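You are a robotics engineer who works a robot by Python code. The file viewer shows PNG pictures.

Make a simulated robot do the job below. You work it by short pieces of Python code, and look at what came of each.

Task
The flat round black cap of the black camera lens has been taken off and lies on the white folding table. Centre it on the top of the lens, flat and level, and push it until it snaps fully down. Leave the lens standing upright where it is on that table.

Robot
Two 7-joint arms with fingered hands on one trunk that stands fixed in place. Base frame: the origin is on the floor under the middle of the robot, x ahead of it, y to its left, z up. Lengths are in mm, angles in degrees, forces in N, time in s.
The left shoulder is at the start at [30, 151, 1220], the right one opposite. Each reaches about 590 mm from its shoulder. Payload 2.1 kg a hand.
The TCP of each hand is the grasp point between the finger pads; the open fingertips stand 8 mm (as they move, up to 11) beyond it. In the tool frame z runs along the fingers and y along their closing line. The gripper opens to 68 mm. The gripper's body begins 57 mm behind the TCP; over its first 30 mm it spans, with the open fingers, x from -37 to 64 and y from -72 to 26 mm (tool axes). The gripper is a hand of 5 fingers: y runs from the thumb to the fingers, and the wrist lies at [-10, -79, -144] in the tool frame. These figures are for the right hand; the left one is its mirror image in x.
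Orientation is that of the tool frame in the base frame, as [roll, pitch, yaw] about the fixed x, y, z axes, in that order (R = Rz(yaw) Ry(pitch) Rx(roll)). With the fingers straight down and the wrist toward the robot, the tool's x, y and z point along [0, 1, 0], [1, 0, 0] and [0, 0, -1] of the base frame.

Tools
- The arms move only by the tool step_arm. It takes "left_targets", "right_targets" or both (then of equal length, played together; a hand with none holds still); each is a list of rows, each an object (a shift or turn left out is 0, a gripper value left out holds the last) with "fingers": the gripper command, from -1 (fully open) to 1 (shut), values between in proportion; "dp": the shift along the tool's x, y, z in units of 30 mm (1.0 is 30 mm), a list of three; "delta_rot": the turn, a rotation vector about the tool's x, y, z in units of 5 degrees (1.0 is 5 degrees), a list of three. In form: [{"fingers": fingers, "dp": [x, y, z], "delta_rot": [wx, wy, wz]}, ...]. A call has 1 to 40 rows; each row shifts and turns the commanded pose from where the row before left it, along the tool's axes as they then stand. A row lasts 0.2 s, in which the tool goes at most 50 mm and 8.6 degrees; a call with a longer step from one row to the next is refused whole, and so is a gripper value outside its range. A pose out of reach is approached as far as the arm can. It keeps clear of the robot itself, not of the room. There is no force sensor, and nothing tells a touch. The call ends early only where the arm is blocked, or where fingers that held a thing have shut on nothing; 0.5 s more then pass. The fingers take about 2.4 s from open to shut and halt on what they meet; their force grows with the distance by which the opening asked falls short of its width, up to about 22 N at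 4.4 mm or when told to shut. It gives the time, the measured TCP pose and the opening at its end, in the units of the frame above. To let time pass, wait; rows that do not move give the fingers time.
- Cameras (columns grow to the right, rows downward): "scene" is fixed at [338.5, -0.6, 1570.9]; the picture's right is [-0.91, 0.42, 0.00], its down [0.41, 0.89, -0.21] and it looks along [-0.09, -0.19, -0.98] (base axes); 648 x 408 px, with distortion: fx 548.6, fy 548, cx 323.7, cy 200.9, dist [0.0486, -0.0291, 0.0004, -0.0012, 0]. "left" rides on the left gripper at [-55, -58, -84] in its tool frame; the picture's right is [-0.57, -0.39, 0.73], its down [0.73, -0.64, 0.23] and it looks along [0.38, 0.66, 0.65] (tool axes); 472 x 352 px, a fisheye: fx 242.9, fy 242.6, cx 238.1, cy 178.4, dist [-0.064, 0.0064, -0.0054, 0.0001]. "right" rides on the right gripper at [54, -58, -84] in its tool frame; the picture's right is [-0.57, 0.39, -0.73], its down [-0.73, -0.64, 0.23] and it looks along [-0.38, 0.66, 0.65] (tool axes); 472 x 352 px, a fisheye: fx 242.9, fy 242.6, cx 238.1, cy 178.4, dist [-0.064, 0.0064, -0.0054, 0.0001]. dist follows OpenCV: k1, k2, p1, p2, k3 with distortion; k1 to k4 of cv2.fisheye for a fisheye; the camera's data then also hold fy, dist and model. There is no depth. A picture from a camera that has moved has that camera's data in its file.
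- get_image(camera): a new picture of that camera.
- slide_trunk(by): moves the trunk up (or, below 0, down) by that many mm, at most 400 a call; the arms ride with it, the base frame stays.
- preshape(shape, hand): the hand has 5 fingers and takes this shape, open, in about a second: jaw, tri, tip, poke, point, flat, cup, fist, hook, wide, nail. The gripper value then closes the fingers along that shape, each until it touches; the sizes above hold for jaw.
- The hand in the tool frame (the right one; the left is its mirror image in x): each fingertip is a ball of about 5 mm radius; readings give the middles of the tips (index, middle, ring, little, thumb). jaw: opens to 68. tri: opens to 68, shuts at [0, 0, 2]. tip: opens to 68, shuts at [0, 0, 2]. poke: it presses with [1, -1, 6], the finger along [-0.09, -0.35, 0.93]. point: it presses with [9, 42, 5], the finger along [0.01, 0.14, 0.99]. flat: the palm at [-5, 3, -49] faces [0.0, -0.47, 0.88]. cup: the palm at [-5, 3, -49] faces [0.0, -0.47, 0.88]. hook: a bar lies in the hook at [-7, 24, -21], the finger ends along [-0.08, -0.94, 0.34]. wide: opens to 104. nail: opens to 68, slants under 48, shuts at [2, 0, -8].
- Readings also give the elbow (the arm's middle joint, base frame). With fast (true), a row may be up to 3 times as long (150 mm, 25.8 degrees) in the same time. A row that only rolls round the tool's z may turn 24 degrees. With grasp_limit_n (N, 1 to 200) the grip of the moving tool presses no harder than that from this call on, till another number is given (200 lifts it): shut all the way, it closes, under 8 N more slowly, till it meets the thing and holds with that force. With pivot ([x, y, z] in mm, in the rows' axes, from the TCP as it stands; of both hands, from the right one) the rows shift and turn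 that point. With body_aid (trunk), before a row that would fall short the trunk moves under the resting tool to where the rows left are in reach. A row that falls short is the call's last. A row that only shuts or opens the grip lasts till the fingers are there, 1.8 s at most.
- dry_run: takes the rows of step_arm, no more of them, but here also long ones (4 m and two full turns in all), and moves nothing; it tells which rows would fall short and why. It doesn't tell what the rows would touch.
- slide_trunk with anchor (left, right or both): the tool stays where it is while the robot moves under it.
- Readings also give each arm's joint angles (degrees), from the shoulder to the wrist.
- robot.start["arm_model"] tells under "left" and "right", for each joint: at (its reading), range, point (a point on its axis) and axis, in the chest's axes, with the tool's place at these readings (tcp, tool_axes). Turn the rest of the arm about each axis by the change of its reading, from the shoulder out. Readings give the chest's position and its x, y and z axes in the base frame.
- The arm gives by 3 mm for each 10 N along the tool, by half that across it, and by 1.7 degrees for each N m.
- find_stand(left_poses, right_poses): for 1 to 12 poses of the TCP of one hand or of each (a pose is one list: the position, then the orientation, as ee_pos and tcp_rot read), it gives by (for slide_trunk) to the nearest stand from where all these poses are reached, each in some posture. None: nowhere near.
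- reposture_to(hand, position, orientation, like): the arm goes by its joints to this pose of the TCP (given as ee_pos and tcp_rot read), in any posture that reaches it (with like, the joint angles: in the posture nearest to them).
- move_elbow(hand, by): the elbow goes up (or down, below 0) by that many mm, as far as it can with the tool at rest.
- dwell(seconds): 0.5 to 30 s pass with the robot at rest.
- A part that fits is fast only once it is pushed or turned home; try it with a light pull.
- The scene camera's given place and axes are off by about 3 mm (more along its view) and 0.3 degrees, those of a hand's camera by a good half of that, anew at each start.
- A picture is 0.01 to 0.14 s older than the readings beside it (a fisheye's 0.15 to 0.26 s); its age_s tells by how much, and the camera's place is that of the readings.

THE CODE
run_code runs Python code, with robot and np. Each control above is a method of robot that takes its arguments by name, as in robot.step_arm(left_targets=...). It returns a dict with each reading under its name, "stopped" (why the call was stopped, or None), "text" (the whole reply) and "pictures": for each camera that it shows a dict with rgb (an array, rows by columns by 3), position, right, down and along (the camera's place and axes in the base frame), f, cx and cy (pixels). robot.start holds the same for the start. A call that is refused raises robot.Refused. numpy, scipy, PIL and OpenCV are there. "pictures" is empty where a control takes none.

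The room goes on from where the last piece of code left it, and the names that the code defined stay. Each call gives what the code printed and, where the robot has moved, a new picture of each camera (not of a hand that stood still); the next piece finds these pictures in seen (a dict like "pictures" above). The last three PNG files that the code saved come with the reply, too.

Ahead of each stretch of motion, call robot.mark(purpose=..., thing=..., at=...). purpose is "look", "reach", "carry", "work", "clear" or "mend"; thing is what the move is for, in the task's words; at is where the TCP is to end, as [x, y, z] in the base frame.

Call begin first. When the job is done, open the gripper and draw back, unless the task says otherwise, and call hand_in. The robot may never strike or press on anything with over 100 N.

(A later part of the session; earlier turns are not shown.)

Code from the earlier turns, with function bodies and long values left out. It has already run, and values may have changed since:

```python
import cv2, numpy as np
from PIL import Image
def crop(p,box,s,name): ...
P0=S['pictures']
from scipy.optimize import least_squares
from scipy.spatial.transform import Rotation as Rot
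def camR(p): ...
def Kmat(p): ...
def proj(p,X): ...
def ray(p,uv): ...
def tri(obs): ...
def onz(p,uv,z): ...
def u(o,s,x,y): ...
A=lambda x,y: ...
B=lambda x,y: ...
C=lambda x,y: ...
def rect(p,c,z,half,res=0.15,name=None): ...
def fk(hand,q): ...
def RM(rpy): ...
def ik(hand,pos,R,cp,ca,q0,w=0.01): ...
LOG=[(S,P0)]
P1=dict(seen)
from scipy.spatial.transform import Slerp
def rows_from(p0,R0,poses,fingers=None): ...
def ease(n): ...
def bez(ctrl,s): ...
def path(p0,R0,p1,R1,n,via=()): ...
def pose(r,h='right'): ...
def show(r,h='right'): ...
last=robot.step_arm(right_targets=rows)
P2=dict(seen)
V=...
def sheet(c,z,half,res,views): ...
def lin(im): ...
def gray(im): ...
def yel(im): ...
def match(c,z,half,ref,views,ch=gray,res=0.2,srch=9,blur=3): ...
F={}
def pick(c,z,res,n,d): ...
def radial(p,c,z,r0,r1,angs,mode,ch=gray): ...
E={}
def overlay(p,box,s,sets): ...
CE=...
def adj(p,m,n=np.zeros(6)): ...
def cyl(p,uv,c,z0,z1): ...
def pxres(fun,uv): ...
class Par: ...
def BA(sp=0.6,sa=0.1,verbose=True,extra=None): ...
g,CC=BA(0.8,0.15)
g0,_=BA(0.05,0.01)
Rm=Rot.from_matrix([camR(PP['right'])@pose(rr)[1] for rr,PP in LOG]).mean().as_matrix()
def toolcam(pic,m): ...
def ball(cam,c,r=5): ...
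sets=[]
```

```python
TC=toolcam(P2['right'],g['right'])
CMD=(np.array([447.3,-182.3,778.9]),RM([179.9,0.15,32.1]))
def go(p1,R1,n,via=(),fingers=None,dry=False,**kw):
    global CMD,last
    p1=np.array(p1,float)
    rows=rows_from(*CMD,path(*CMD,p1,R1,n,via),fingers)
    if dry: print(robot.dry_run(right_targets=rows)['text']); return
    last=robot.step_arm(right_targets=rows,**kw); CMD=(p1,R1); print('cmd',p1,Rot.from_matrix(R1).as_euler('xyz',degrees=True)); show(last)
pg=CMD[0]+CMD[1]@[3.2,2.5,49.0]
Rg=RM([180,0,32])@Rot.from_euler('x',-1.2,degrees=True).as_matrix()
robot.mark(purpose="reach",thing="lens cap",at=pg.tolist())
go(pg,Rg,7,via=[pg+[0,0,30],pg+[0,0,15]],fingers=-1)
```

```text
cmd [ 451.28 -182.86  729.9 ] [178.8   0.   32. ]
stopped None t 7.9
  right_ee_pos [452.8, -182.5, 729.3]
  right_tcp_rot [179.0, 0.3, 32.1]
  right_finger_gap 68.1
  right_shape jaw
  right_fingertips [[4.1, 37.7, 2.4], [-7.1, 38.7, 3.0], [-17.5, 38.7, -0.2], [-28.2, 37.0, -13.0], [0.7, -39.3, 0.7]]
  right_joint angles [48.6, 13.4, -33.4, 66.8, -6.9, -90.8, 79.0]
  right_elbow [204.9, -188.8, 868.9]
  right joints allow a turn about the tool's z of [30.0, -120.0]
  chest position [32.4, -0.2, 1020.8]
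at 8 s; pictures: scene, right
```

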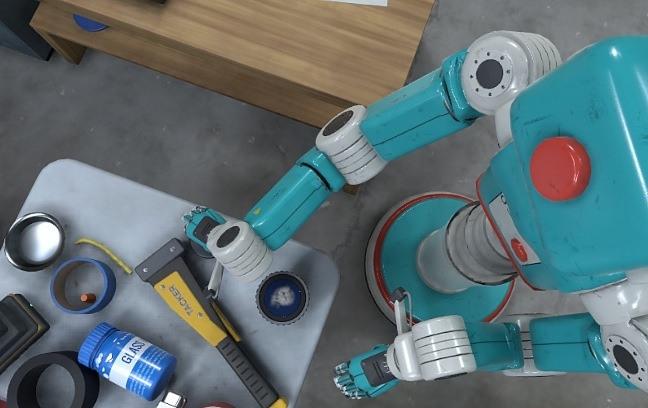

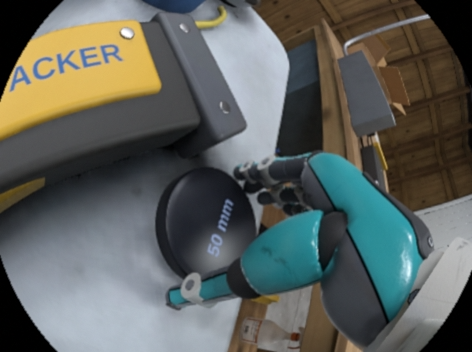

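```python
P3=dict(seen); LOG.append((last,P3)); V['r3']=(P3['right'],'right')
def circ(c,z,r,n=60):
    t=np.linspace(0,2*np.pi,n,endpoint=False); return np.c_[c[0]+r*np.cos(t),c[1]+r*np.sin(t),np.full(n,z)]
hp=lambda im:(lambda g:g-cv2.GaussianBlur(g,(0,0),20))(im[...,2].astype(np.float32))
F['text'][1].update(match((449,-183),732.7,13,'r2',['r2','r3'],ch=hp,blur=1)[1]) if False else None
def addview(k,v,half,ch=gray,ref='r2',srch=6):
    X=onz(V[ref][0],F[k][1][ref],g[k][2])[0]
    F[k][1][v]=match(X[:2],X[2],half,ref,[v],ch=ch,blur=1,srch=srch)[1][v]
addview('text','r3',13,hp);addview('tacker','r3',10,yel);addview('yc','r3',6,yel);addview('rA','r3',4);addview('rB','r3',4);addview('rC','r3',4,yel)
CE['r3']=radial(V['r3'][0],(450,-182),727,25,38,np.arange(-40,104,6),'up')
g,CC=BA(0.7,0.15); TC=toolcam(P3['right'],g['right'])
def toolpose(wc):
    Rt=camR(wc).T@camR(TC); return wc['position']-Rt@TC['position'],Rt
pt,Rt=toolpose(CC['r3']); print(TC['position'],pt,Rot.from_matrix(Rt).as_euler('xyz',degrees=True),'cap in tool',Rt.T@(g['cap'][:3]-pt))
print(pt+np.array(last['right_fingertips'])@Rt.T)
c=g['cap']
sets=[(proj(CC['r3'],circ(c,c[2],c[4])),(0,255,0)),(proj(CC['r3'],circ(c,c[3],c[4])),(255,255,0)),(CE['r3'],(255,0,255))]+[(ball(TC,np.array(t)),(255,0,0)) for t in last['right_fingertips']]
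Image.fromarray(overlay(P3['right'],(140,140,300,320),7,sets)).save('a.png')
```

```text
r3 [1.4 2.6] 0.87 | 
r3 [-2.6  0. ] 0.94 | 
r3 [-1.6  1.6] 1.0 | 
r3 [-5.   3.8] 0.85 | 
r3 [-1.6  4.2] 0.74 | 
r3 [-4.2  1.4] 0.98 | 
cost 151.93688133146375 540
scene [-0.16 -0.53  4.24  0.01  0.03  0.1 ] [1.55 1.59 2.5  0.11 0.12 0.12]
right [ 1.03 -0.48 -0.79  0.03 -0.14 -0.08] [1.04 0.79 1.08 0.1  0.11 0.1 ]
left [ 0.46  2.   -0.46  0.03 -0.1  -0.  ] [0.98 1.19 1.19 0.11 0.11 0.1 ]
nr0 [ 0.03 -0.11 -0.04  0.02 -0.09 -0.03] [0.61 0.62 0.64 0.1  0.11 0.11]
nl0 [-0.32  0.18  0.16  0.04 -0.11 -0.02] [0.63 0.59 0.64 0.12 0.12 0.12]
nr1 [ 0.13 -0.25  0.27  0.12 -0.1  -0.2 ] [0.6  0.61 0.63 0.13 0.12 0.14]
nl1 [-0.12  0.1  -0.38  0.01 -0.04  0.01] [0.61 0.58 0.66 0.14 0.14 0.14]
nr2 [ 0.66 -0.48 -1.6   0.    0.01  0.1 ] [0.56 0.54 0.73 0.11 0.13 0.11]
nr3 [-0.33  0.68  1.91 -0.1  -0.01 -0.01] [0.55 0.55 0.78 0.14 0.14 0.12]
text [ 449.66 -183.55  731.44] [0.85 0.85 1.46]
speck [ 475.59 -236.87  720.99] [0.9  0.88 1.51]
smudge [375.19 -50.47 809.28] [0.91 0.99 1.95]
cap [ 449.31 -183.95  720.98  729.57   30.42] [0.84 0.83 1.46 1.46 0.16]
lens [378.72 -50.23 805.85  32.35] [0.81 0.92 1.37 0.18]
bias [0.03 0.27] [0.11 0.1 ]
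[ 54.37 -58.22 -85.77] [ 450.21 -182.87  731.64] [178.92   0.23  32.13] cap in tool [-1.3   0.23 10.67]
[[ 473.75 -212.65  729.94]
 [ 464.8  -219.46  729.4 ]
 [ 455.98 -224.93  732.64]
 [ 445.93 -228.95  745.45]
 [ 429.91 -149.23  730.2 ]]
at 8 s; pictures: a.png
```

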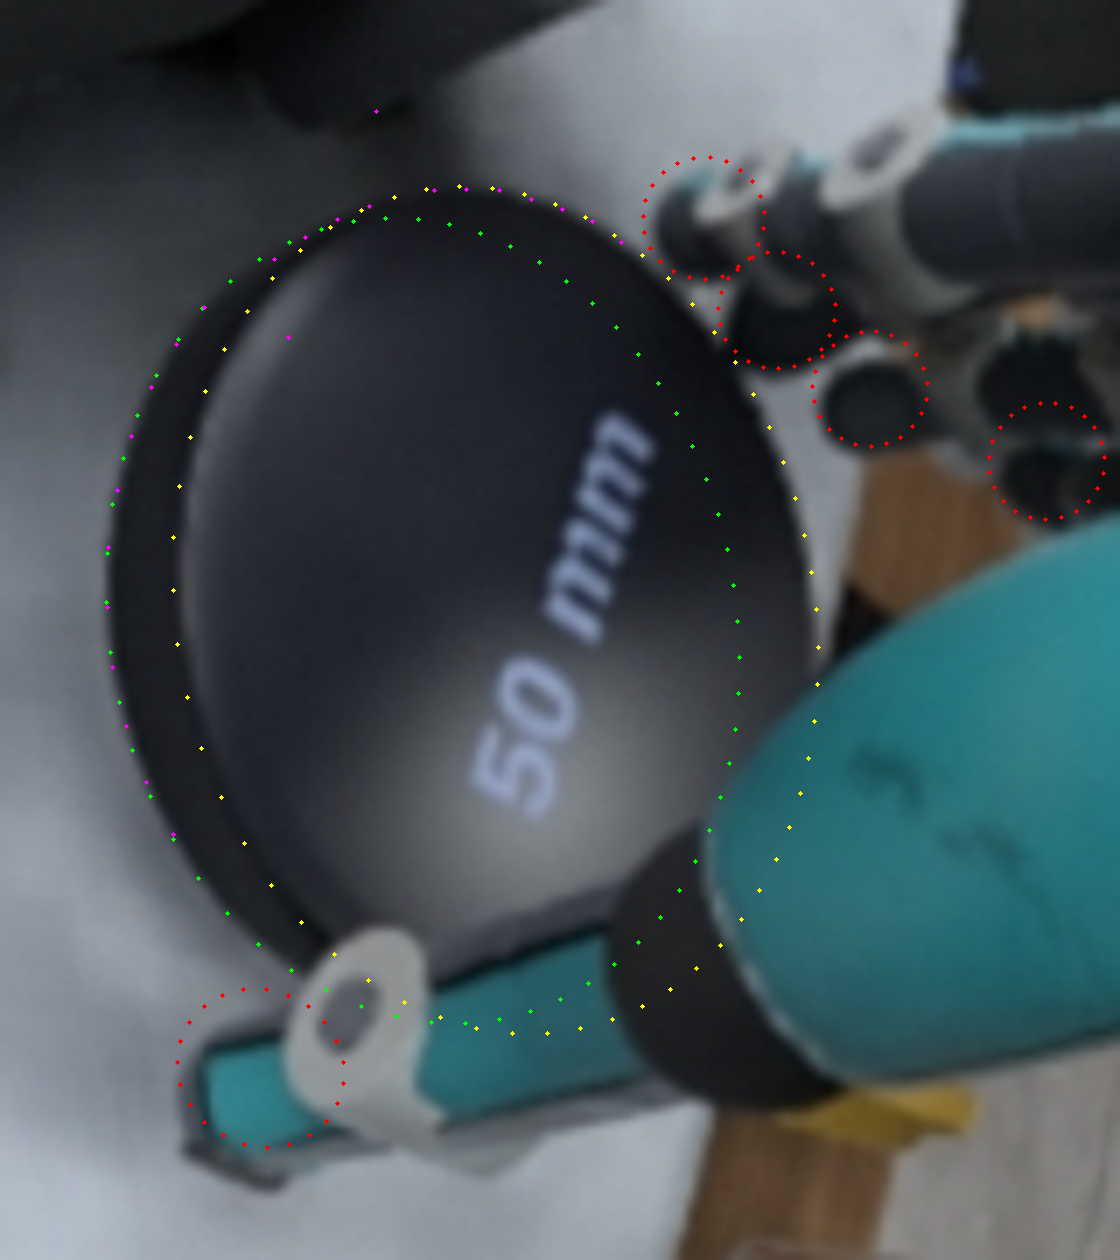

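```python
r=robot.get_image(camera='right'); q=r['pictures']['right']; print(r['text'],q['position'],P3['right']['position'],q['age_s'],P3['right']['age_s'],P2['right']['age_s'])
V['r3b']=(q,'right')
_=match((450,-181),731,13,'r3',['r3','r3b'],ch=hp,blur=1,res=0.1,srch=4)
_=match((507,-152),749,7,'r3',['r3','r3b'],ch=yel,blur=1,res=0.1,srch=4)
crop(q,(140,140,300,320),7,'a.png')
```

```text
taken [ 464.9 -103.7  812.8] [ 464.9 -103.7  812.8] 0.245 0.245 0.219
r3 [0. 0.] 0.99 | r3b [0. 0.] 0.99 | 
r3 [0. 0.] 1.0 | r3b [0. 0.] 1.0 |
at 8 s; pictures: a.png
```

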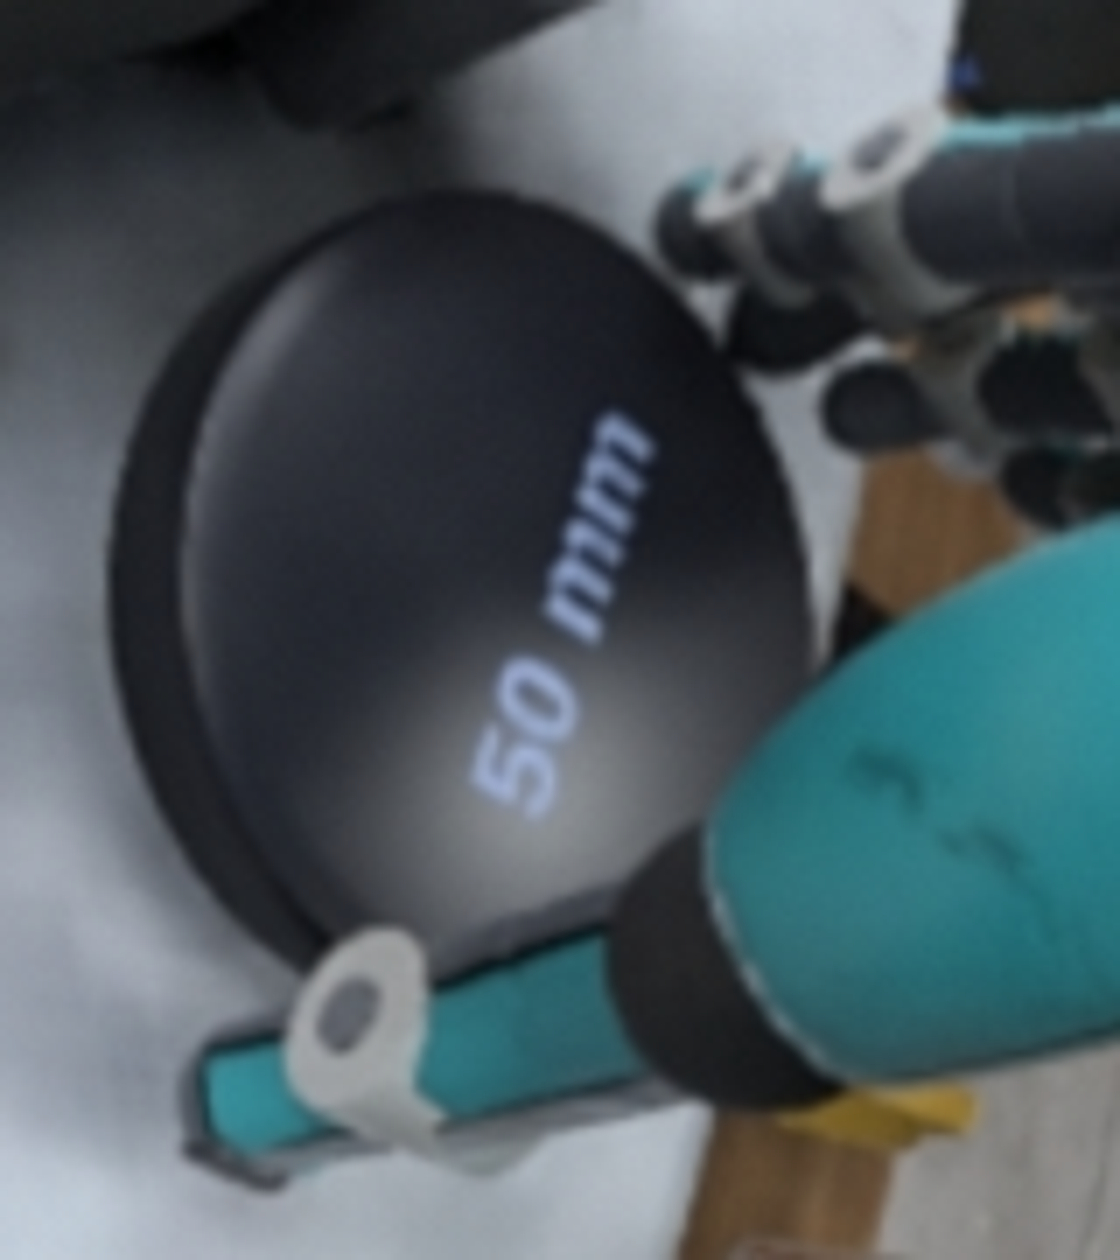

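```python
last=robot.dwell(seconds=0.5); show(last)
r=robot.get_image(camera='right'); q=r['pictures']['right']; print(q['position'],q['age_s'])
V['r3b']=(q,'right')
_=match((450,-181),731,13,'r3',['r3','r3b'],ch=hp,blur=1,res=0.1,srch=4)
_=match((507,-152),749,7,'r3',['r3','r3b'],ch=yel,blur=1,res=0.1,srch=4); print(_)
```

```text
stopped None t 8.4
  right_ee_pos [452.9, -182.4, 729.5]
  right_tcp_rot [179.0, 0.2, 32.1]
  right_finger_gap 68.1
  right_shape jaw
  right_fingertips [[4.1, 37.7, 2.4], [-7.1, 38.7, 3.0], [-17.5, 38.7, -0.2], [-28.2, 37.0, -13.0], [0.7, -39.3, 0.7]]
  right_joint angles [48.6, 13.4, -33.4, 66.8, -6.9, -90.8, 79.0]
  right_elbow [204.9, -188.8, 868.9]
  chest position [32.4, -0.2, 1020.8]
[ 464.9 -103.6  813. ] 0.22
r3 [0. 0.] 0.99 | r3b [-0.7 -0.5] 0.96 | 
r3 [0. 0.] 1.0 | r3b [ 0.5 -0.2] 1.0 | 
(array([ 507., -152.,  749.]), {'r3': array([158.19,  88.87]), 'r3b': array([158.46,  88.15])})
at 8 s; pictures: scene
```

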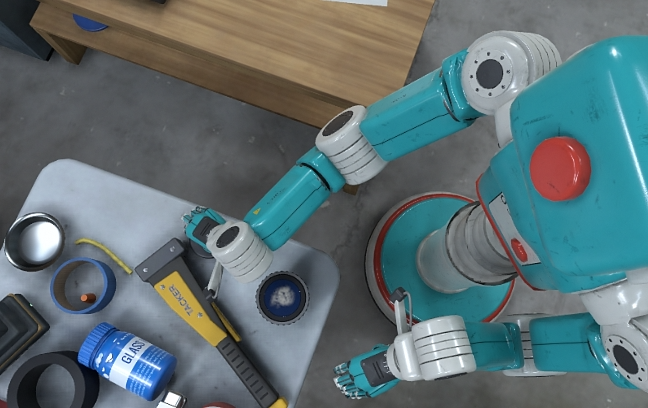

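```python
V['r3']=V.pop('r3b'); P3['right']=V['r3'][0]
def match2(k,half,ch,ref,views,blur,srch=3,res=0.1):
    X=onz(CC[ref],F[k][1][ref],g[k][2])[0]; c=X[:2]; z=X[2]
    T0=ch(rect(CC[ref],c,z,half+srch,res)); m_=int(round(srch/res))
    for v in views:
        T=cv2.GaussianBlur(T0,(0,0),blur.get(v,8))[m_:-m_,m_:-m_]
        I=ch(rect(CC[v],c,z,half+srch,res))
        m=cv2.matchTemplate(I,T,cv2.TM_CCOEFF_NORMED); _,mx,_,loc=cv2.minMaxLoc(m); o=(I.shape[0]-T.shape[0])/2
        Y=np.array([c[0]-(loc[1]-o)*res,c[1]-(loc[0]-o)*res,z]); F[k][1][v]=proj(CC[v],Y)[0]; print(k,v,Y[:2]-c,round(mx,2),end=' | ')
    print()
CC['r3']=adj(V['r3'][0],g['right'],g['nr3']-[0,0,1,0,0,0])
hp2=lambda im:(lambda a:a-cv2.GaussianBlur(a,(0,0),30))(im[...,2].astype(np.float32))
hy=lambda im:(lambda a:a-cv2.GaussianBlur(a,(0,0),30))(yel(im))
for k in ('rA','rB','rC'): F[k][1].pop('r3',None)
match2('text',13,hp2,'r2',['r3'],{'r3':.5});match2('tacker',7,hy,'r2',['r3'],{'r3':.5});match2('yc',6,yel,'r2',['r3'],{'r3':.5})
for k,X,h,ch in (('tA',(514,-99,752),5,hy),('tR',(523,-132,752),5,hy),('t50',(442,-177,731.4),6,hp2),('tmm',(455,-190,731.4),6,hp2)):
    X=np.array(X,float);X[2]=g['tacker'][2] if k in('tA','tR') else g['text'][2]
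    F[k]=(X,{'r2':proj(CC['r2'],X)[0]}); g[k]=X; match2(k,h,ch,'r2',['s0','r3'],{'r3':.5,'s0':5})
CE['r3']=radial(CC['r3'],(450,-182),726,26,37,np.r_[np.arange(-40,16,5),np.arange(45,104,5)],'up')
for sp in (0.7,0.3):
    g,CC=BA(sp,0.15); TC=toolcam(P3['right'],g['right'])
    pt,Rt=toolpose(CC['r3']); print(TC['position'],pt,Rot.from_matrix(Rt).as_euler('xyz',degrees=True),'cap in tool',Rt.T@(g['cap'][:3]-pt))
    print((pt+np.array(last['right_fingertips'])@Rt.T)[:,2]-g['cap'][2])
for k in F: print(k,g[k],{v:tuple(np.round(proj(CC[v],g[k])[0]-uv,1).tolist()) for v,uv in F[k][1].items()})
```

```text
text r3 [-0.4  0.4] 0.94 | 
tacker r3 [-0.1  0.9] 0.98 | 
yc r3 [-0.1  0.4] 1.0 | 
tA s0 [0.1 0. ] 0.82 | tA r3 [-0.2  1. ] 0.91 | 
tR s0 [-0.1  0.3] 0.74 | tR r3 [0.  0.8] 0.99 | 
t50 s0 [0.1 0. ] 0.91 | t50 r3 [-0.5  0.4] 0.95 | 
tmm s0 [0.  0.2] 0.94 | tmm r3 [-0.4  0.4] 0.93 | 
cost 56.892645987063005 558
scene [-0.25 -0.43  5.01  0.02  0.03  0.1 ] [1.55 1.58 2.49 0.11 0.12 0.12]
right [ 0.96 -0.62 -0.51  0.   -0.15 -0.08] [1.03 0.78 1.06 0.1  0.11 0.1 ]
left [ 0.34  1.88 -0.39  0.03 -0.1   0.  ] [0.97 1.15 1.17 0.11 0.11 0.1 ]
nr0 [ 0.02 -0.07 -0.03 -0.   -0.08 -0.03] [0.61 0.62 0.64 0.1  0.11 0.11]
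nl0 [-0.35  0.2   0.13  0.05 -0.11 -0.01] [0.63 0.59 0.64 0.12 0.12 0.12]
nr1 [ 0.11 -0.18  0.44  0.06 -0.12 -0.23] [0.6  0.61 0.63 0.12 0.12 0.15]
nl1 [-0.05  0.09 -0.31  0.   -0.04  0.02] [0.61 0.58 0.65 0.14 0.14 0.14]
nr2 [ 0.3  -0.1  -1.1  -0.02  0.03  0.08] [0.52 0.49 0.58 0.11 0.13 0.11]
nr3 [-0.03  0.15  0.91 -0.02 -0.05  0.02] [0.52 0.5  0.61 0.13 0.14 0.13]
text [ 449.72 -183.24  732.02] [0.83 0.83 1.38]
speck [ 475.55 -236.41  721.6 ] [0.88 0.85 1.43]
smudge [375.28 -50.38 809.56] [0.9  0.96 1.91]
cap [ 449.29 -183.61  721.59  730.06   30.35] [0.82 0.8  1.38 1.38 0.16]
lens [378.8  -50.13 806.12  32.28] [0.79 0.9  1.32 0.18]
bias [0.01 0.24] [0.1 0.1]
[ 54.41 -57.97 -85.57] [ 450.38 -183.29  730.85] [178.96   0.28  32.11] cap in tool [-1.05 -0.48  9.26]
[ 7.52  7.   10.25 23.06  7.84]
cost 62.880581123669316 558
scene [-0.28 -0.59  4.25  0.03  0.02  0.1 ] [1.52 1.57 2.32 0.11 0.11 0.12]
right [ 0.86 -0.65 -0.64  0.   -0.18 -0.08] [0.99 0.7  0.96 0.09 0.12 0.1 ]
left [ 0.29  2.38 -0.53  0.03 -0.1   0.  ] [0.93 1.14 1.04 0.1  0.11 0.1 ]
nr0 [-0.02 -0.01  0.    0.01 -0.07 -0.02] [0.29 0.29 0.29 0.09 0.1  0.11]
nl0 [-0.07  0.05  0.05  0.04 -0.1  -0.  ] [0.29 0.29 0.29 0.11 0.11 0.11]
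nr1 [ 0.03 -0.06  0.1   0.06 -0.16 -0.24] [0.29 0.29 0.3  0.11 0.12 0.15]
nl1 [-0.01  0.02 -0.08  0.02 -0.05  0.01] [0.29 0.28 0.3  0.14 0.14 0.14]
nr2 [ 0.13 -0.15 -0.96 -0.04  0.08  0.07] [0.26 0.26 0.44 0.1  0.12 0.11]
nr3 [-0.06  0.17  0.7  -0.02 -0.1   0.02] [0.26 0.26 0.44 0.12 0.14 0.12]
text [ 449.68 -183.2   731.91] [0.68 0.72 1.26]
speck [ 475.52 -236.4   721.53] [0.72 0.73 1.3 ]
smudge [375.2  -50.23 809.54] [0.81 0.9  1.87]
cap [ 449.23 -183.55  721.51  730.01   30.4 ] [0.67 0.69 1.26 1.26 0.15]
lens [378.73 -49.99 806.1   32.34] [0.68 0.83 1.24 0.17]
bias [0.03 0.28] [0.1  0.09]
[ 54.53 -58.08 -85.59] [ 450.33 -183.34  730.71] [178.92   0.31  32.1 ] cap in tool [-1.   -0.58  9.21]
[ 7.5   6.98 10.23 23.06  7.76]
text [ 449.68 -183.2   731.91] {'s0': (-0.1, 0.0), 'r0': (0.1, 0.1), 'l0': (-0.0, 0.1), 'r1': (-0.2, 0.1), 'r2': (-0.0, -0.1), 'r3': (0.0, 0.1)}
tacker [ 517.8  -124.24  751.69] {'s0': (-0.1, 0.0), 'r0': (-0.1, 0.1), 'l0': (0.1, 0.1), 'r2': (0.0, 0.1), 'r3': (0.0, -0.1)}
yc [ 508.55 -153.68  749.94] {'s0': (-0.2, -0.2), 'r0': (0.2, -0.2), 'l0': (-0.2, 0.0), 'r1': (0.4, -0.0), 'r2': (0.1, 0.2), 'r3': (-0.2, 0.0)}
speck [ 475.52 -236.4   721.53] {'s0': (0.0, -0.0), 'r0': (0.1, -0.6), 'l0': (-0.4, -0.1), 'r1': (-0.1, 0.4), 'r2': (0.0, 0.1)}
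wire [ 613.46 -253.7   726.15] {'s0': (-0.1, 0.0), 'r0': (0.1, -0.1), 'l0': (-0.0, 0.0), 'r1': (0.1, -0.1), 'r2': (-0.0, 0.2)}
smudge [375.2  -50.23 809.54] {'s0': (0.0, -0.0), 'l0': (-0.0, 0.0)}
yc2 [475.14 -37.58 748.29] {'s0': (0.2, 0.0), 'r0': (0.5, 0.1), 'l0': (-0.1, 0.1)}
rA [ 547.89 -173.53  752.74] {'s0': (0.2, 0.1), 'r0': (0.2, -0.3), 'l0': (0.1, 0.1), 'r1': (0.3, 0.4), 'r2': (-0.1, 0.0)}
rB [ 501.51 -186.59  752.26] {'s0': (-0.2, -0.1), 'r0': (0.0, -0.0), 'l0': (0.4, -0.0), 'r1': (-0.1, -0.2), 'r2': (-0.0, 0.0)}
rC [ 533.86 -140.14  753.73] {'s0': (0.2, -0.1), 'r0': (0.0, 0.2), 'l0': (0.1, -0.1), 'r1': (-0.2, -0.0), 'r2': (-0.0, -0.1)}
rD [499.8  -80.63 753.04] {'s0': (-0.0, -0.1), 'r0': (0.0, -0.0), 'l0': (-0.1, 0.1)}
tA [514.3  -98.67 751.41] {'r2': (0.2, 0.0), 's0': (-0.0, 0.1), 'r3': (-0.1, -0.0)}
tR [ 523.1  -131.76  751.9 ] {'r2': (-0.0, 0.1), 's0': (-0.2, -0.1), 'r3': (-0.0, -0.1)}
t50 [ 441.99 -176.6   731.99] {'r2': (-0.0, -0.1), 's0': (0.0, -0.0), 'r3': (0.0, 0.1)}
tmm [ 454.96 -189.52  731.99] {'r2': (-0.1, -0.1), 's0': (-0.0, -0.1), 'r3': (0.0, 0.1)}
at 8 s; pictures: none, as the robot has not moved
```

```python
pg2=CMD[0]+[0,0,-1.2]
robot.mark(purpose="reach",thing="lens cap",at=pg2.tolist())
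rows=rows_from(*CMD,[(pg2,Rg)]*4,[-1,-0.8,-0.62,-0.62])
last=robot.step_arm(right_targets=rows,grasp_limit_n=10); CMD=(pg2,Rg); show(last)
q=robot.get_image(camera='right')['pictures']['right']
Image.fromarray(overlay(q,(140,140,300,320),7,[(ball(TC,np.array(t)),(255,0,0)) for t in last['right_fingertips']])).save('a.png')
```

```text
stopped None t 9.9
  right_ee_pos [451.4, -182.0, 727.7]
  right_tcp_rot [179.1, 0.2, 32.1]
  right_finger_gap 61.6
  right_shape jaw
  right_fingertips [[4.5, 35.3, 3.1], [-7.9, 33.3, 3.3], [-18.5, 31.3, 0.1], [-28.3, 30.5, -9.9], [0.3, -31.5, 2.3]]
  right_joint angles [48.5, 13.3, -33.4, 66.5, -6.9, -90.4, 79.1]
  right_elbow [207.2, -189.2, 867.1]
  right joints allow a turn about the tool's z of [30.0, -120.0]
  chest position [32.1, -0.1, 1020.8]
at 10 s; pictures: scene, right, a.png
```

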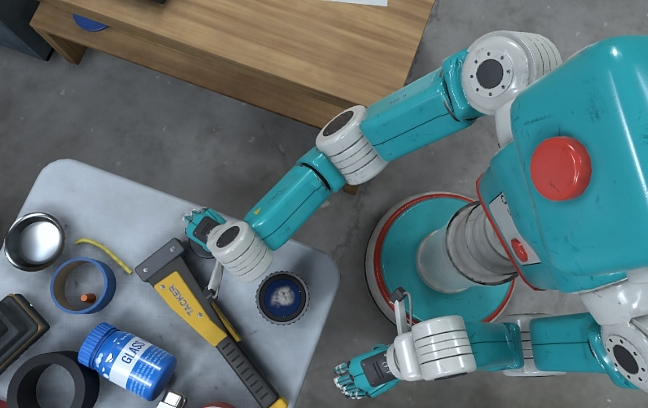

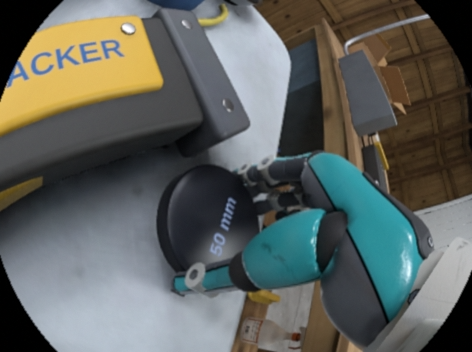

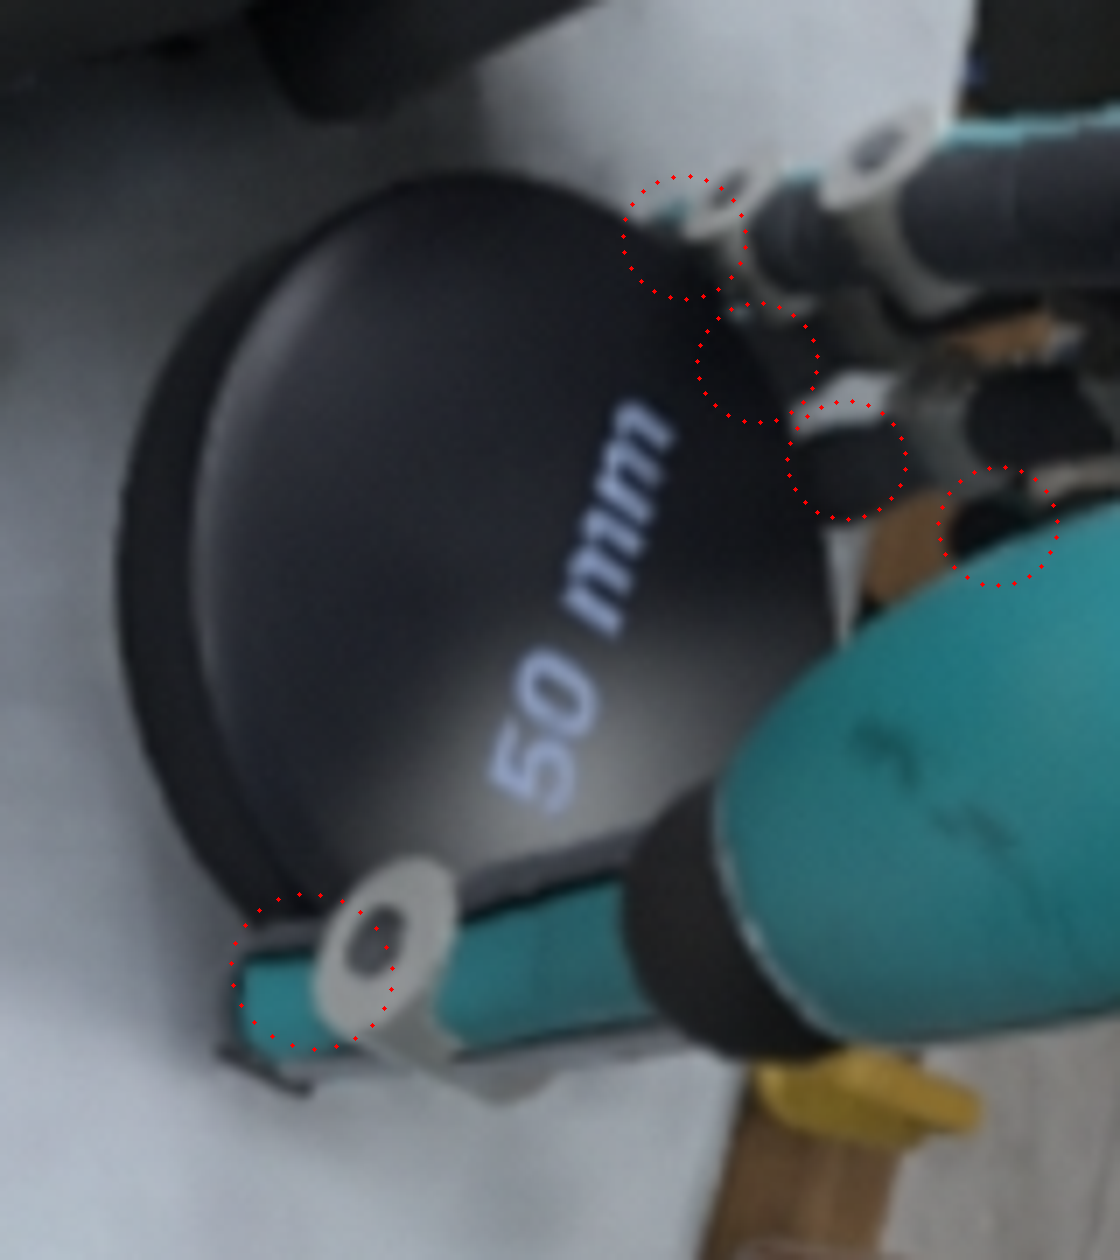

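```python
P4=dict(seen); LOG.append((last,P4))
def carry(yaw,zt=832,n=16):
    R1=RM([180,0,yaw])@Rot.from_euler('x',-1.2,degrees=True).as_matrix()
    p1=np.array([378.8,-50.1,zt])-R1@[-1.3,0.3,0]
    p0,R0=CMD; sl=Slerp([0,1],Rot.from_matrix([R0,R1]))
    ctrl=[p0,p0+[0,0,50],p0+[-3,0,135],p1+[20,-40,28],p1]
    ps=[]
    for s in ease(n):
        w=np.clip((s-0.12)/0.88,0,1); w=0.5*w+0.5*w*w*(3-2*w)
        ps.append((bez(ctrl,s),sl(w).as_matrix()))
    return ps
for yaw in (85,100,115):
    ps=carry(yaw,n=20); rows=rows_from(*CMD,ps)
    print(yaw,max(np.linalg.norm(r['delta_rot'])*5 for r in rows),robot.dry_run(right_targets=rows)['text'])
    qq=np.array(last['right_joint angles'])
    for pp,RR in ps: qq,e,pts=ik('right',pp,RR,np.array(last['chest position']),last['chest axes'],qq)
    print(qq,e,pts[3],pts[5])
for pp,RR in carry(100,n=20):
    th=pp+RR@[0,-38,8]; print(pp,round(np.hypot(*(pp[:2]-[378.8,-50]))),'thumb',round(np.hypot(*(th[:2]-[378.8,-50]))),round(th[2]))
```

```text
85 5.610437289449348 every row is in reach
right fingertips at the last pose, as now bent (base frame): [[415.0, -47.0, 829.0], [413.0, -59.0, 829.0], [409.0, -69.0, 832.0], [408.0, -78.0, 842.0], [348.0, -45.0, 828.0]]
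[  47.02   16.07  -42.19  114.83   11.01 -106.72   49.86] 1.0877082013815572e-05 [ 199.78 -193.61  865.14] [295.77 -51.48 974.07]
100 7.198296899670878 every row is in reach
right fingertips at the last pose, as now bent (base frame): [[413.0, -38.0, 829.0], [415.0, -50.0, 829.0], [413.0, -60.0, 832.0], [415.0, -70.0, 842.0], [348.0, -53.0, 828.0]]
[ 46.29  20.66 -39.76 116.24  21.22 -98.43  38.26] 1.004682425904123e-05 [ 195.56 -211.39  867.23] [298.95 -72.92 974.07]
115 8.786156509892377 every row is in reach
right fingertips at the last pose, as now bent (base frame): [[409.0, -29.0, 829.0], [414.0, -41.0, 829.0], [415.0, -51.0, 832.0], [419.0, -60.0, 842.0], [350.0, -61.0, 827.0]]
[ 46.37  24.45 -37.47 115.1   32.67 -90.85  24.8 ] 1.0720794171915197e-05 [ 193.2  -225.86  871.65] [307.58 -92.8  974.07]
[ 451.28 -182.86  730.16] 151 thumb 114 721
[ 451.26 -182.85  734.45] 151 thumb 114 726
[ 451.17 -182.78  741.51] 151 thumb 113 733
[ 450.9  -182.46  751.23] 151 thumb 113 742
[ 450.24 -181.57  763.3 ] 150 thumb 112 755
[ 448.93 -179.6   777.12] 147 thumb 110 768
[ 446.67 -175.97  791.84] 143 thumb 107 783
[ 443.23 -170.18  806.42] 136 thumb 101 798
[ 438.44 -161.86  819.82] 127 thumb 94 811
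[ 432.34 -150.99  831.1 ] 114 thumb 85 822
[ 425.12 -137.88  839.6 ] 99 thumb 74 831
[ 417.16 -123.23  845.01] 83 thumb 63 836
[ 408.98 -107.95  847.4 ] 65 thumb 52 839
[401.12 -93.11 847.2 ] 49 thumb 44 838
[394.07 -79.67 845.06] 33 thumb 38 836
[388.21 -68.38 841.8 ] 21 thumb 36 833
[383.74 -59.66 838.2 ] 11 thumb 36 829
[380.65 -53.59 835.01] 4 thumb 37 826
[378.87 -50.05 832.8 ] 0 thumb 38 824
[378.28 -48.87 831.99] 1 thumb 38 823
at 10 s; pictures: scene
```

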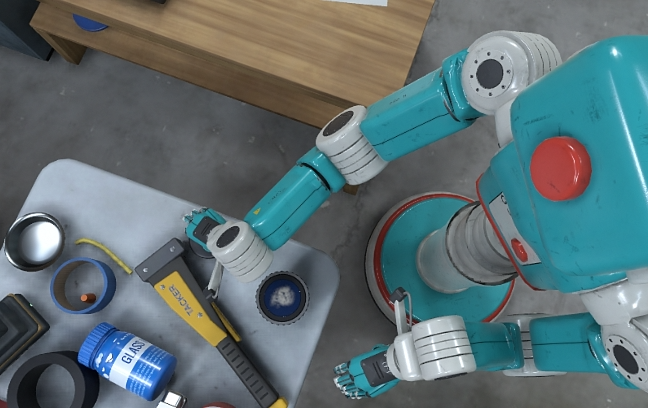

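```python
ps=carry(100,n=18); rows=rows_from(*CMD,ps)
robot.mark(purpose="carry",thing="lens cap",at=ps[-1][0].tolist())
last=robot.step_arm(right_targets=rows+[{"dp":[0,0,0]}]); CMD=ps[-1]; show(last); show(last,'left')
P5={k:robot.get_image(camera=k)['pictures'][k] for k in ('right','left','scene')}; LOG.append((last,P5))
crop(P5['right'],(110,140,300,330),6,'a.png'); crop(P5['left'],(255,0,415,110),7,'b.png')
```

```text
stopped None t 14.0
  right_ee_pos [378.8, -47.8, 831.1]
  right_tcp_rot [178.9, -0.1, 99.9]
  right_finger_gap 59.4
  right_shape jaw
  right_fingertips [[3.6, 33.7, 3.3], [-7.2, 33.9, 2.9], [-18.4, 29.6, 0.3], [-28.3, 30.5, -9.9], [0.3, -31.5, 2.3]]
  right_joint angles [46.0, 20.1, -40.0, 116.8, 20.5, -99.2, 38.7]
  right_elbow [196.2, -209.7, 863.2]
  right joints allow a turn about the tool's z of [30.0, -170.0]
  chest position [32.1, -0.1, 1021.0]
stopped None t 14.0
  left_ee_pos [315.0, 71.7, 801.6]
  left_tcp_rot [-179.9, -0.1, 90.0]
  left_finger_gap 67.6
  left_shape jaw
  left_fingertips [[-4.2, 38.3, 1.9], [6.5, 38.7, 2.9], [17.1, 39.0, 0.9], [28.4, 37.0, -12.9], [-0.2, -39.5, 1.2]]
  left_joint angles [15.1, 1.0, -22.3, 135.0, -10.5, -106.9, 17.0]
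  left_elbow [102.4, 144.0, 803.7]
  chest position [32.1, -0.1, 1021.0]
at 14 s; pictures: scene, right, a.png, b.png
```

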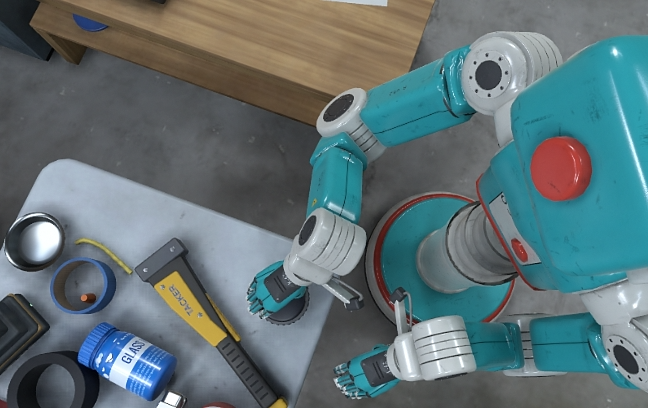

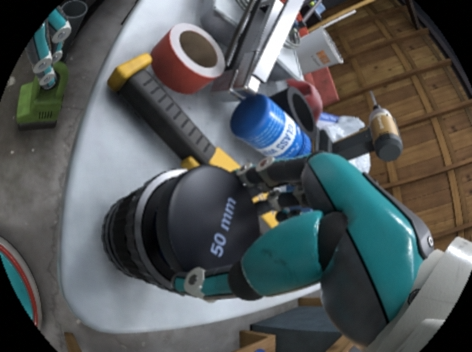

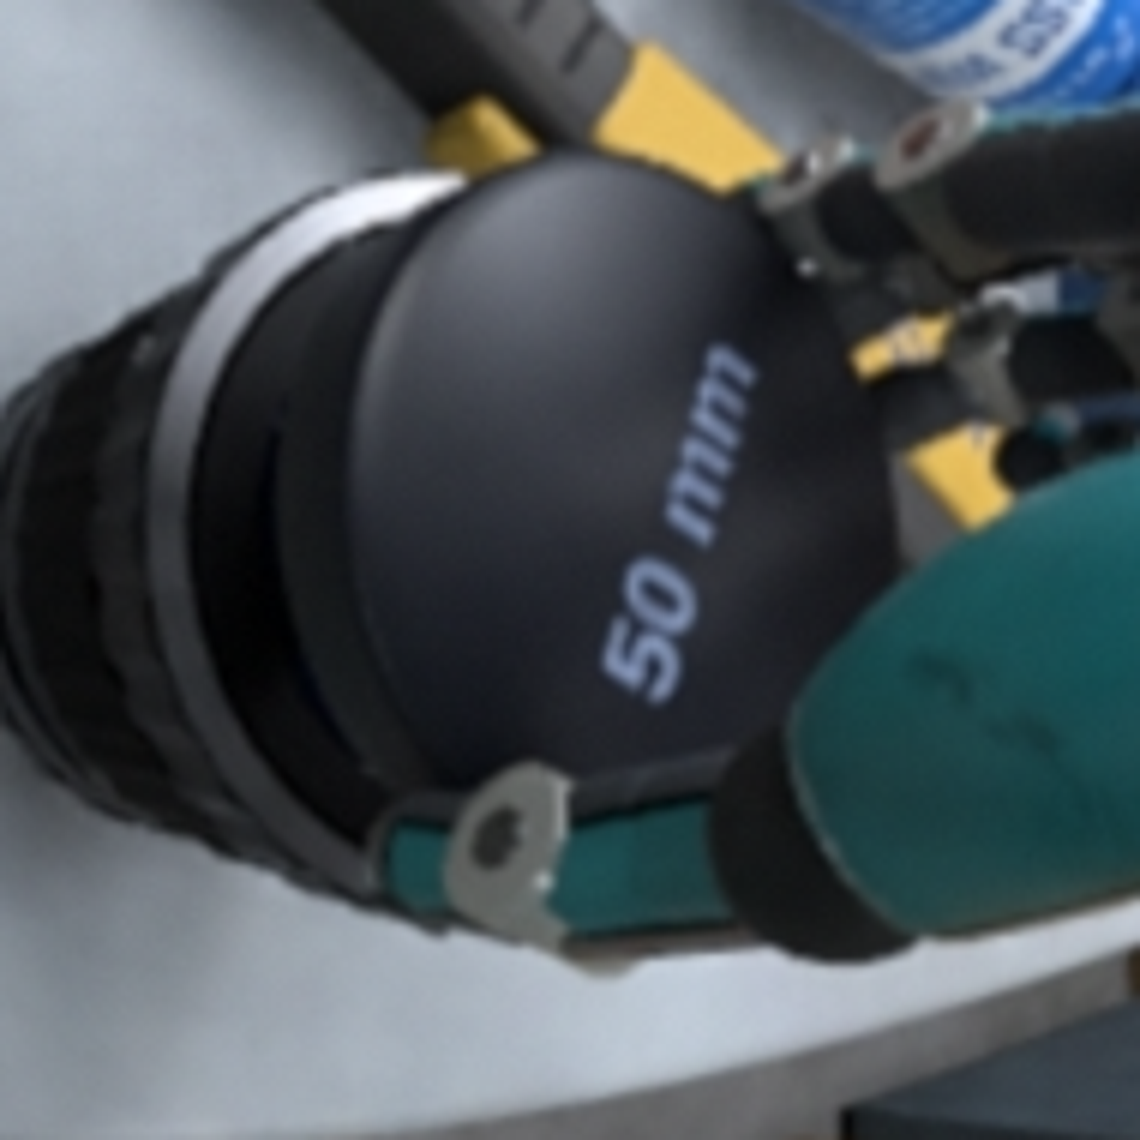

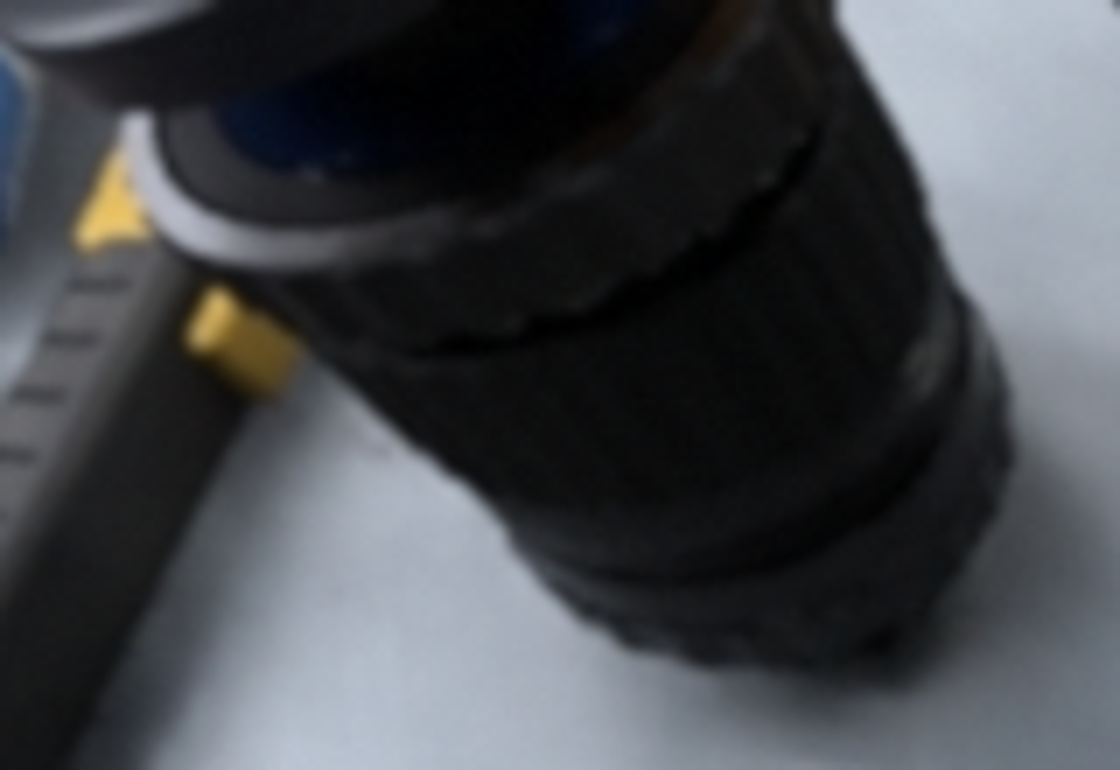

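```python
V['r5']=(P5['right'],'right');V['l5']=(P5['left'],'left')
CC['r5']=adj(P5['right'],g['right']);CC['l5']=adj(P5['left'],g['left'])
print(P5['left']['position'],P1['left']['position'])
L=g['lens']
lg=lambda im:np.sqrt(gray(im))
def gam(im): return (255*(im/255.)**0.55).astype(np.uint8)
Image.fromarray(gam(np.hstack([rect(CC[v],L[:2],L[2],50,0.17) for v in ('r5','l5','l1')]))).save('c.png')
E['r5']=(radial(CC['r5'],L,L[2],29,35,np.arange(48,176,4),'up'),None)
E['l5']=(radial(CC['l5'],L,L[2],28,36,np.arange(60,140,6),'up'),None)
match2('yc2',6,yel,'s0',['r5'],{'r5':.5},srch=4)
X=np.array([495,-31,g['yc2'][2]]);F['yc3']=(X,{'s0':proj(CC['s0'],X)[0]});g['yc3']=X
match2('yc3',6,yel,'s0',['r5','l0','r0'],{'r5':.5},srch=4)
g,CC=BA(0.6,0.15); TC=toolcam(P3['right'],g['right'])
pt,Rt=toolpose(CC['r5']); print('tool',pt,Rot.from_matrix(Rt).as_euler('xyz',degrees=True),'lens in tool',Rt.T@(g['lens'][:3]-pt))
p3,R3=toolpose(CC['r3']); print('cap in tool at r3',R3.T@(g['cap'][:3]-p3))
# the held cap, seen as if from the r3 pose
H5=dict(CC['r3']);H5['rgb']=P5['right']['rgb'];H4=dict(CC['r3']);H4['rgb']=P4['right']['rgb']
c=g['cap'];L=g['lens']
Image.fromarray(gam(np.hstack([rect(h,c[:2],c[3],40,0.135) for h in (CC['r3'],H4,H5)]))).save('a.png')
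q=dict(P5['right']);q['rgb']=gam(q['rgb'])
Image.fromarray(overlay(q,(120,150,290,310),7,[(E['r5'][0],(255,0,255)),(proj(CC['r5'],circ(L,L[2],L[3])),(0,255,0)),(proj(H5,circ(c,c[2],c[4])),(0,255,255)),(proj(H5,circ(c,c[3],c[4])),(255,255,0))])).save('b.png')
```

```text
[255.8  16.4 887.1] [256.8  16.1 887. ]
yc2 r5 [2.6 1.6] 0.86 | 
yc3 r5 [3.3 0.6] 1.0 | yc3 l0 [ 1.2 -0.2] 0.99 | yc3 r0 [0.7 0.7] 0.98 | 
cost 121.25089226019712 626
scene [-0.08 -0.75  4.48  0.04  0.03  0.13] [1.52 1.54 2.29 0.11 0.11 0.12]
right [ 0.82 -0.58 -0.77  0.04 -0.15 -0.08] [0.94 0.65 0.93 0.09 0.11 0.1 ]
left [ 0.23  2.17 -0.3   0.05 -0.11  0.01] [0.89 0.97 1.06 0.11 0.11 0.1 ]
nr0 [ 0.01 -0.02  0.04 -0.05 -0.09 -0.06] [0.51 0.54 0.55 0.09 0.1  0.11]
nl0 [-0.32  0.07  0.2   0.04 -0.1  -0.  ] [0.55 0.49 0.56 0.11 0.11 0.11]
nr1 [ 0.19 -0.05  0.43  0.01 -0.13 -0.24] [0.52 0.51 0.57 0.11 0.12 0.15]
nl1 [ 0.   -0.02 -0.07 -0.02 -0.03  0.03] [0.51 0.46 0.5  0.13 0.14 0.14]
nr2 [ 0.27 -0.11 -1.   -0.05  0.04  0.08] [0.46 0.44 0.53 0.11 0.12 0.11]
nr3 [-0.03  0.16  0.98 -0.03 -0.06  0.03] [0.46 0.44 0.55 0.13 0.14 0.13]
nr5 [-0.1  -0.15 -0.26  0.21  0.03  0.02] [0.48 0.5  0.55 0.14 0.12 0.15]
nl5 [ 0.01  0.21 -0.24  0.06 -0.03 -0.01] [0.56 0.47 0.52 0.14 0.14 0.14]
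text [ 449.65 -182.95  732.13] [0.68 0.66 1.31]
speck [ 475.49 -236.12  721.7 ] [0.75 0.71 1.36]
smudge [375.11 -50.09 809.9 ] [0.78 0.77 1.86]
cap [ 449.22 -183.31  721.69  730.18   30.35] [0.67 0.63 1.31 1.31 0.15]
lens [378.61 -49.86 806.48  32.25] [0.66 0.68 1.23 0.16]
bias [-0.    0.24] [0.1  0.09]
tool [377.63 -47.79 830.98] [179.02   0.04  99.83] lens in tool [-2.19  0.2  24.51]
cap in tool at r3 [-0.95 -0.78  9.24]
at 14 s; pictures: c.png, a.png, b.png
```

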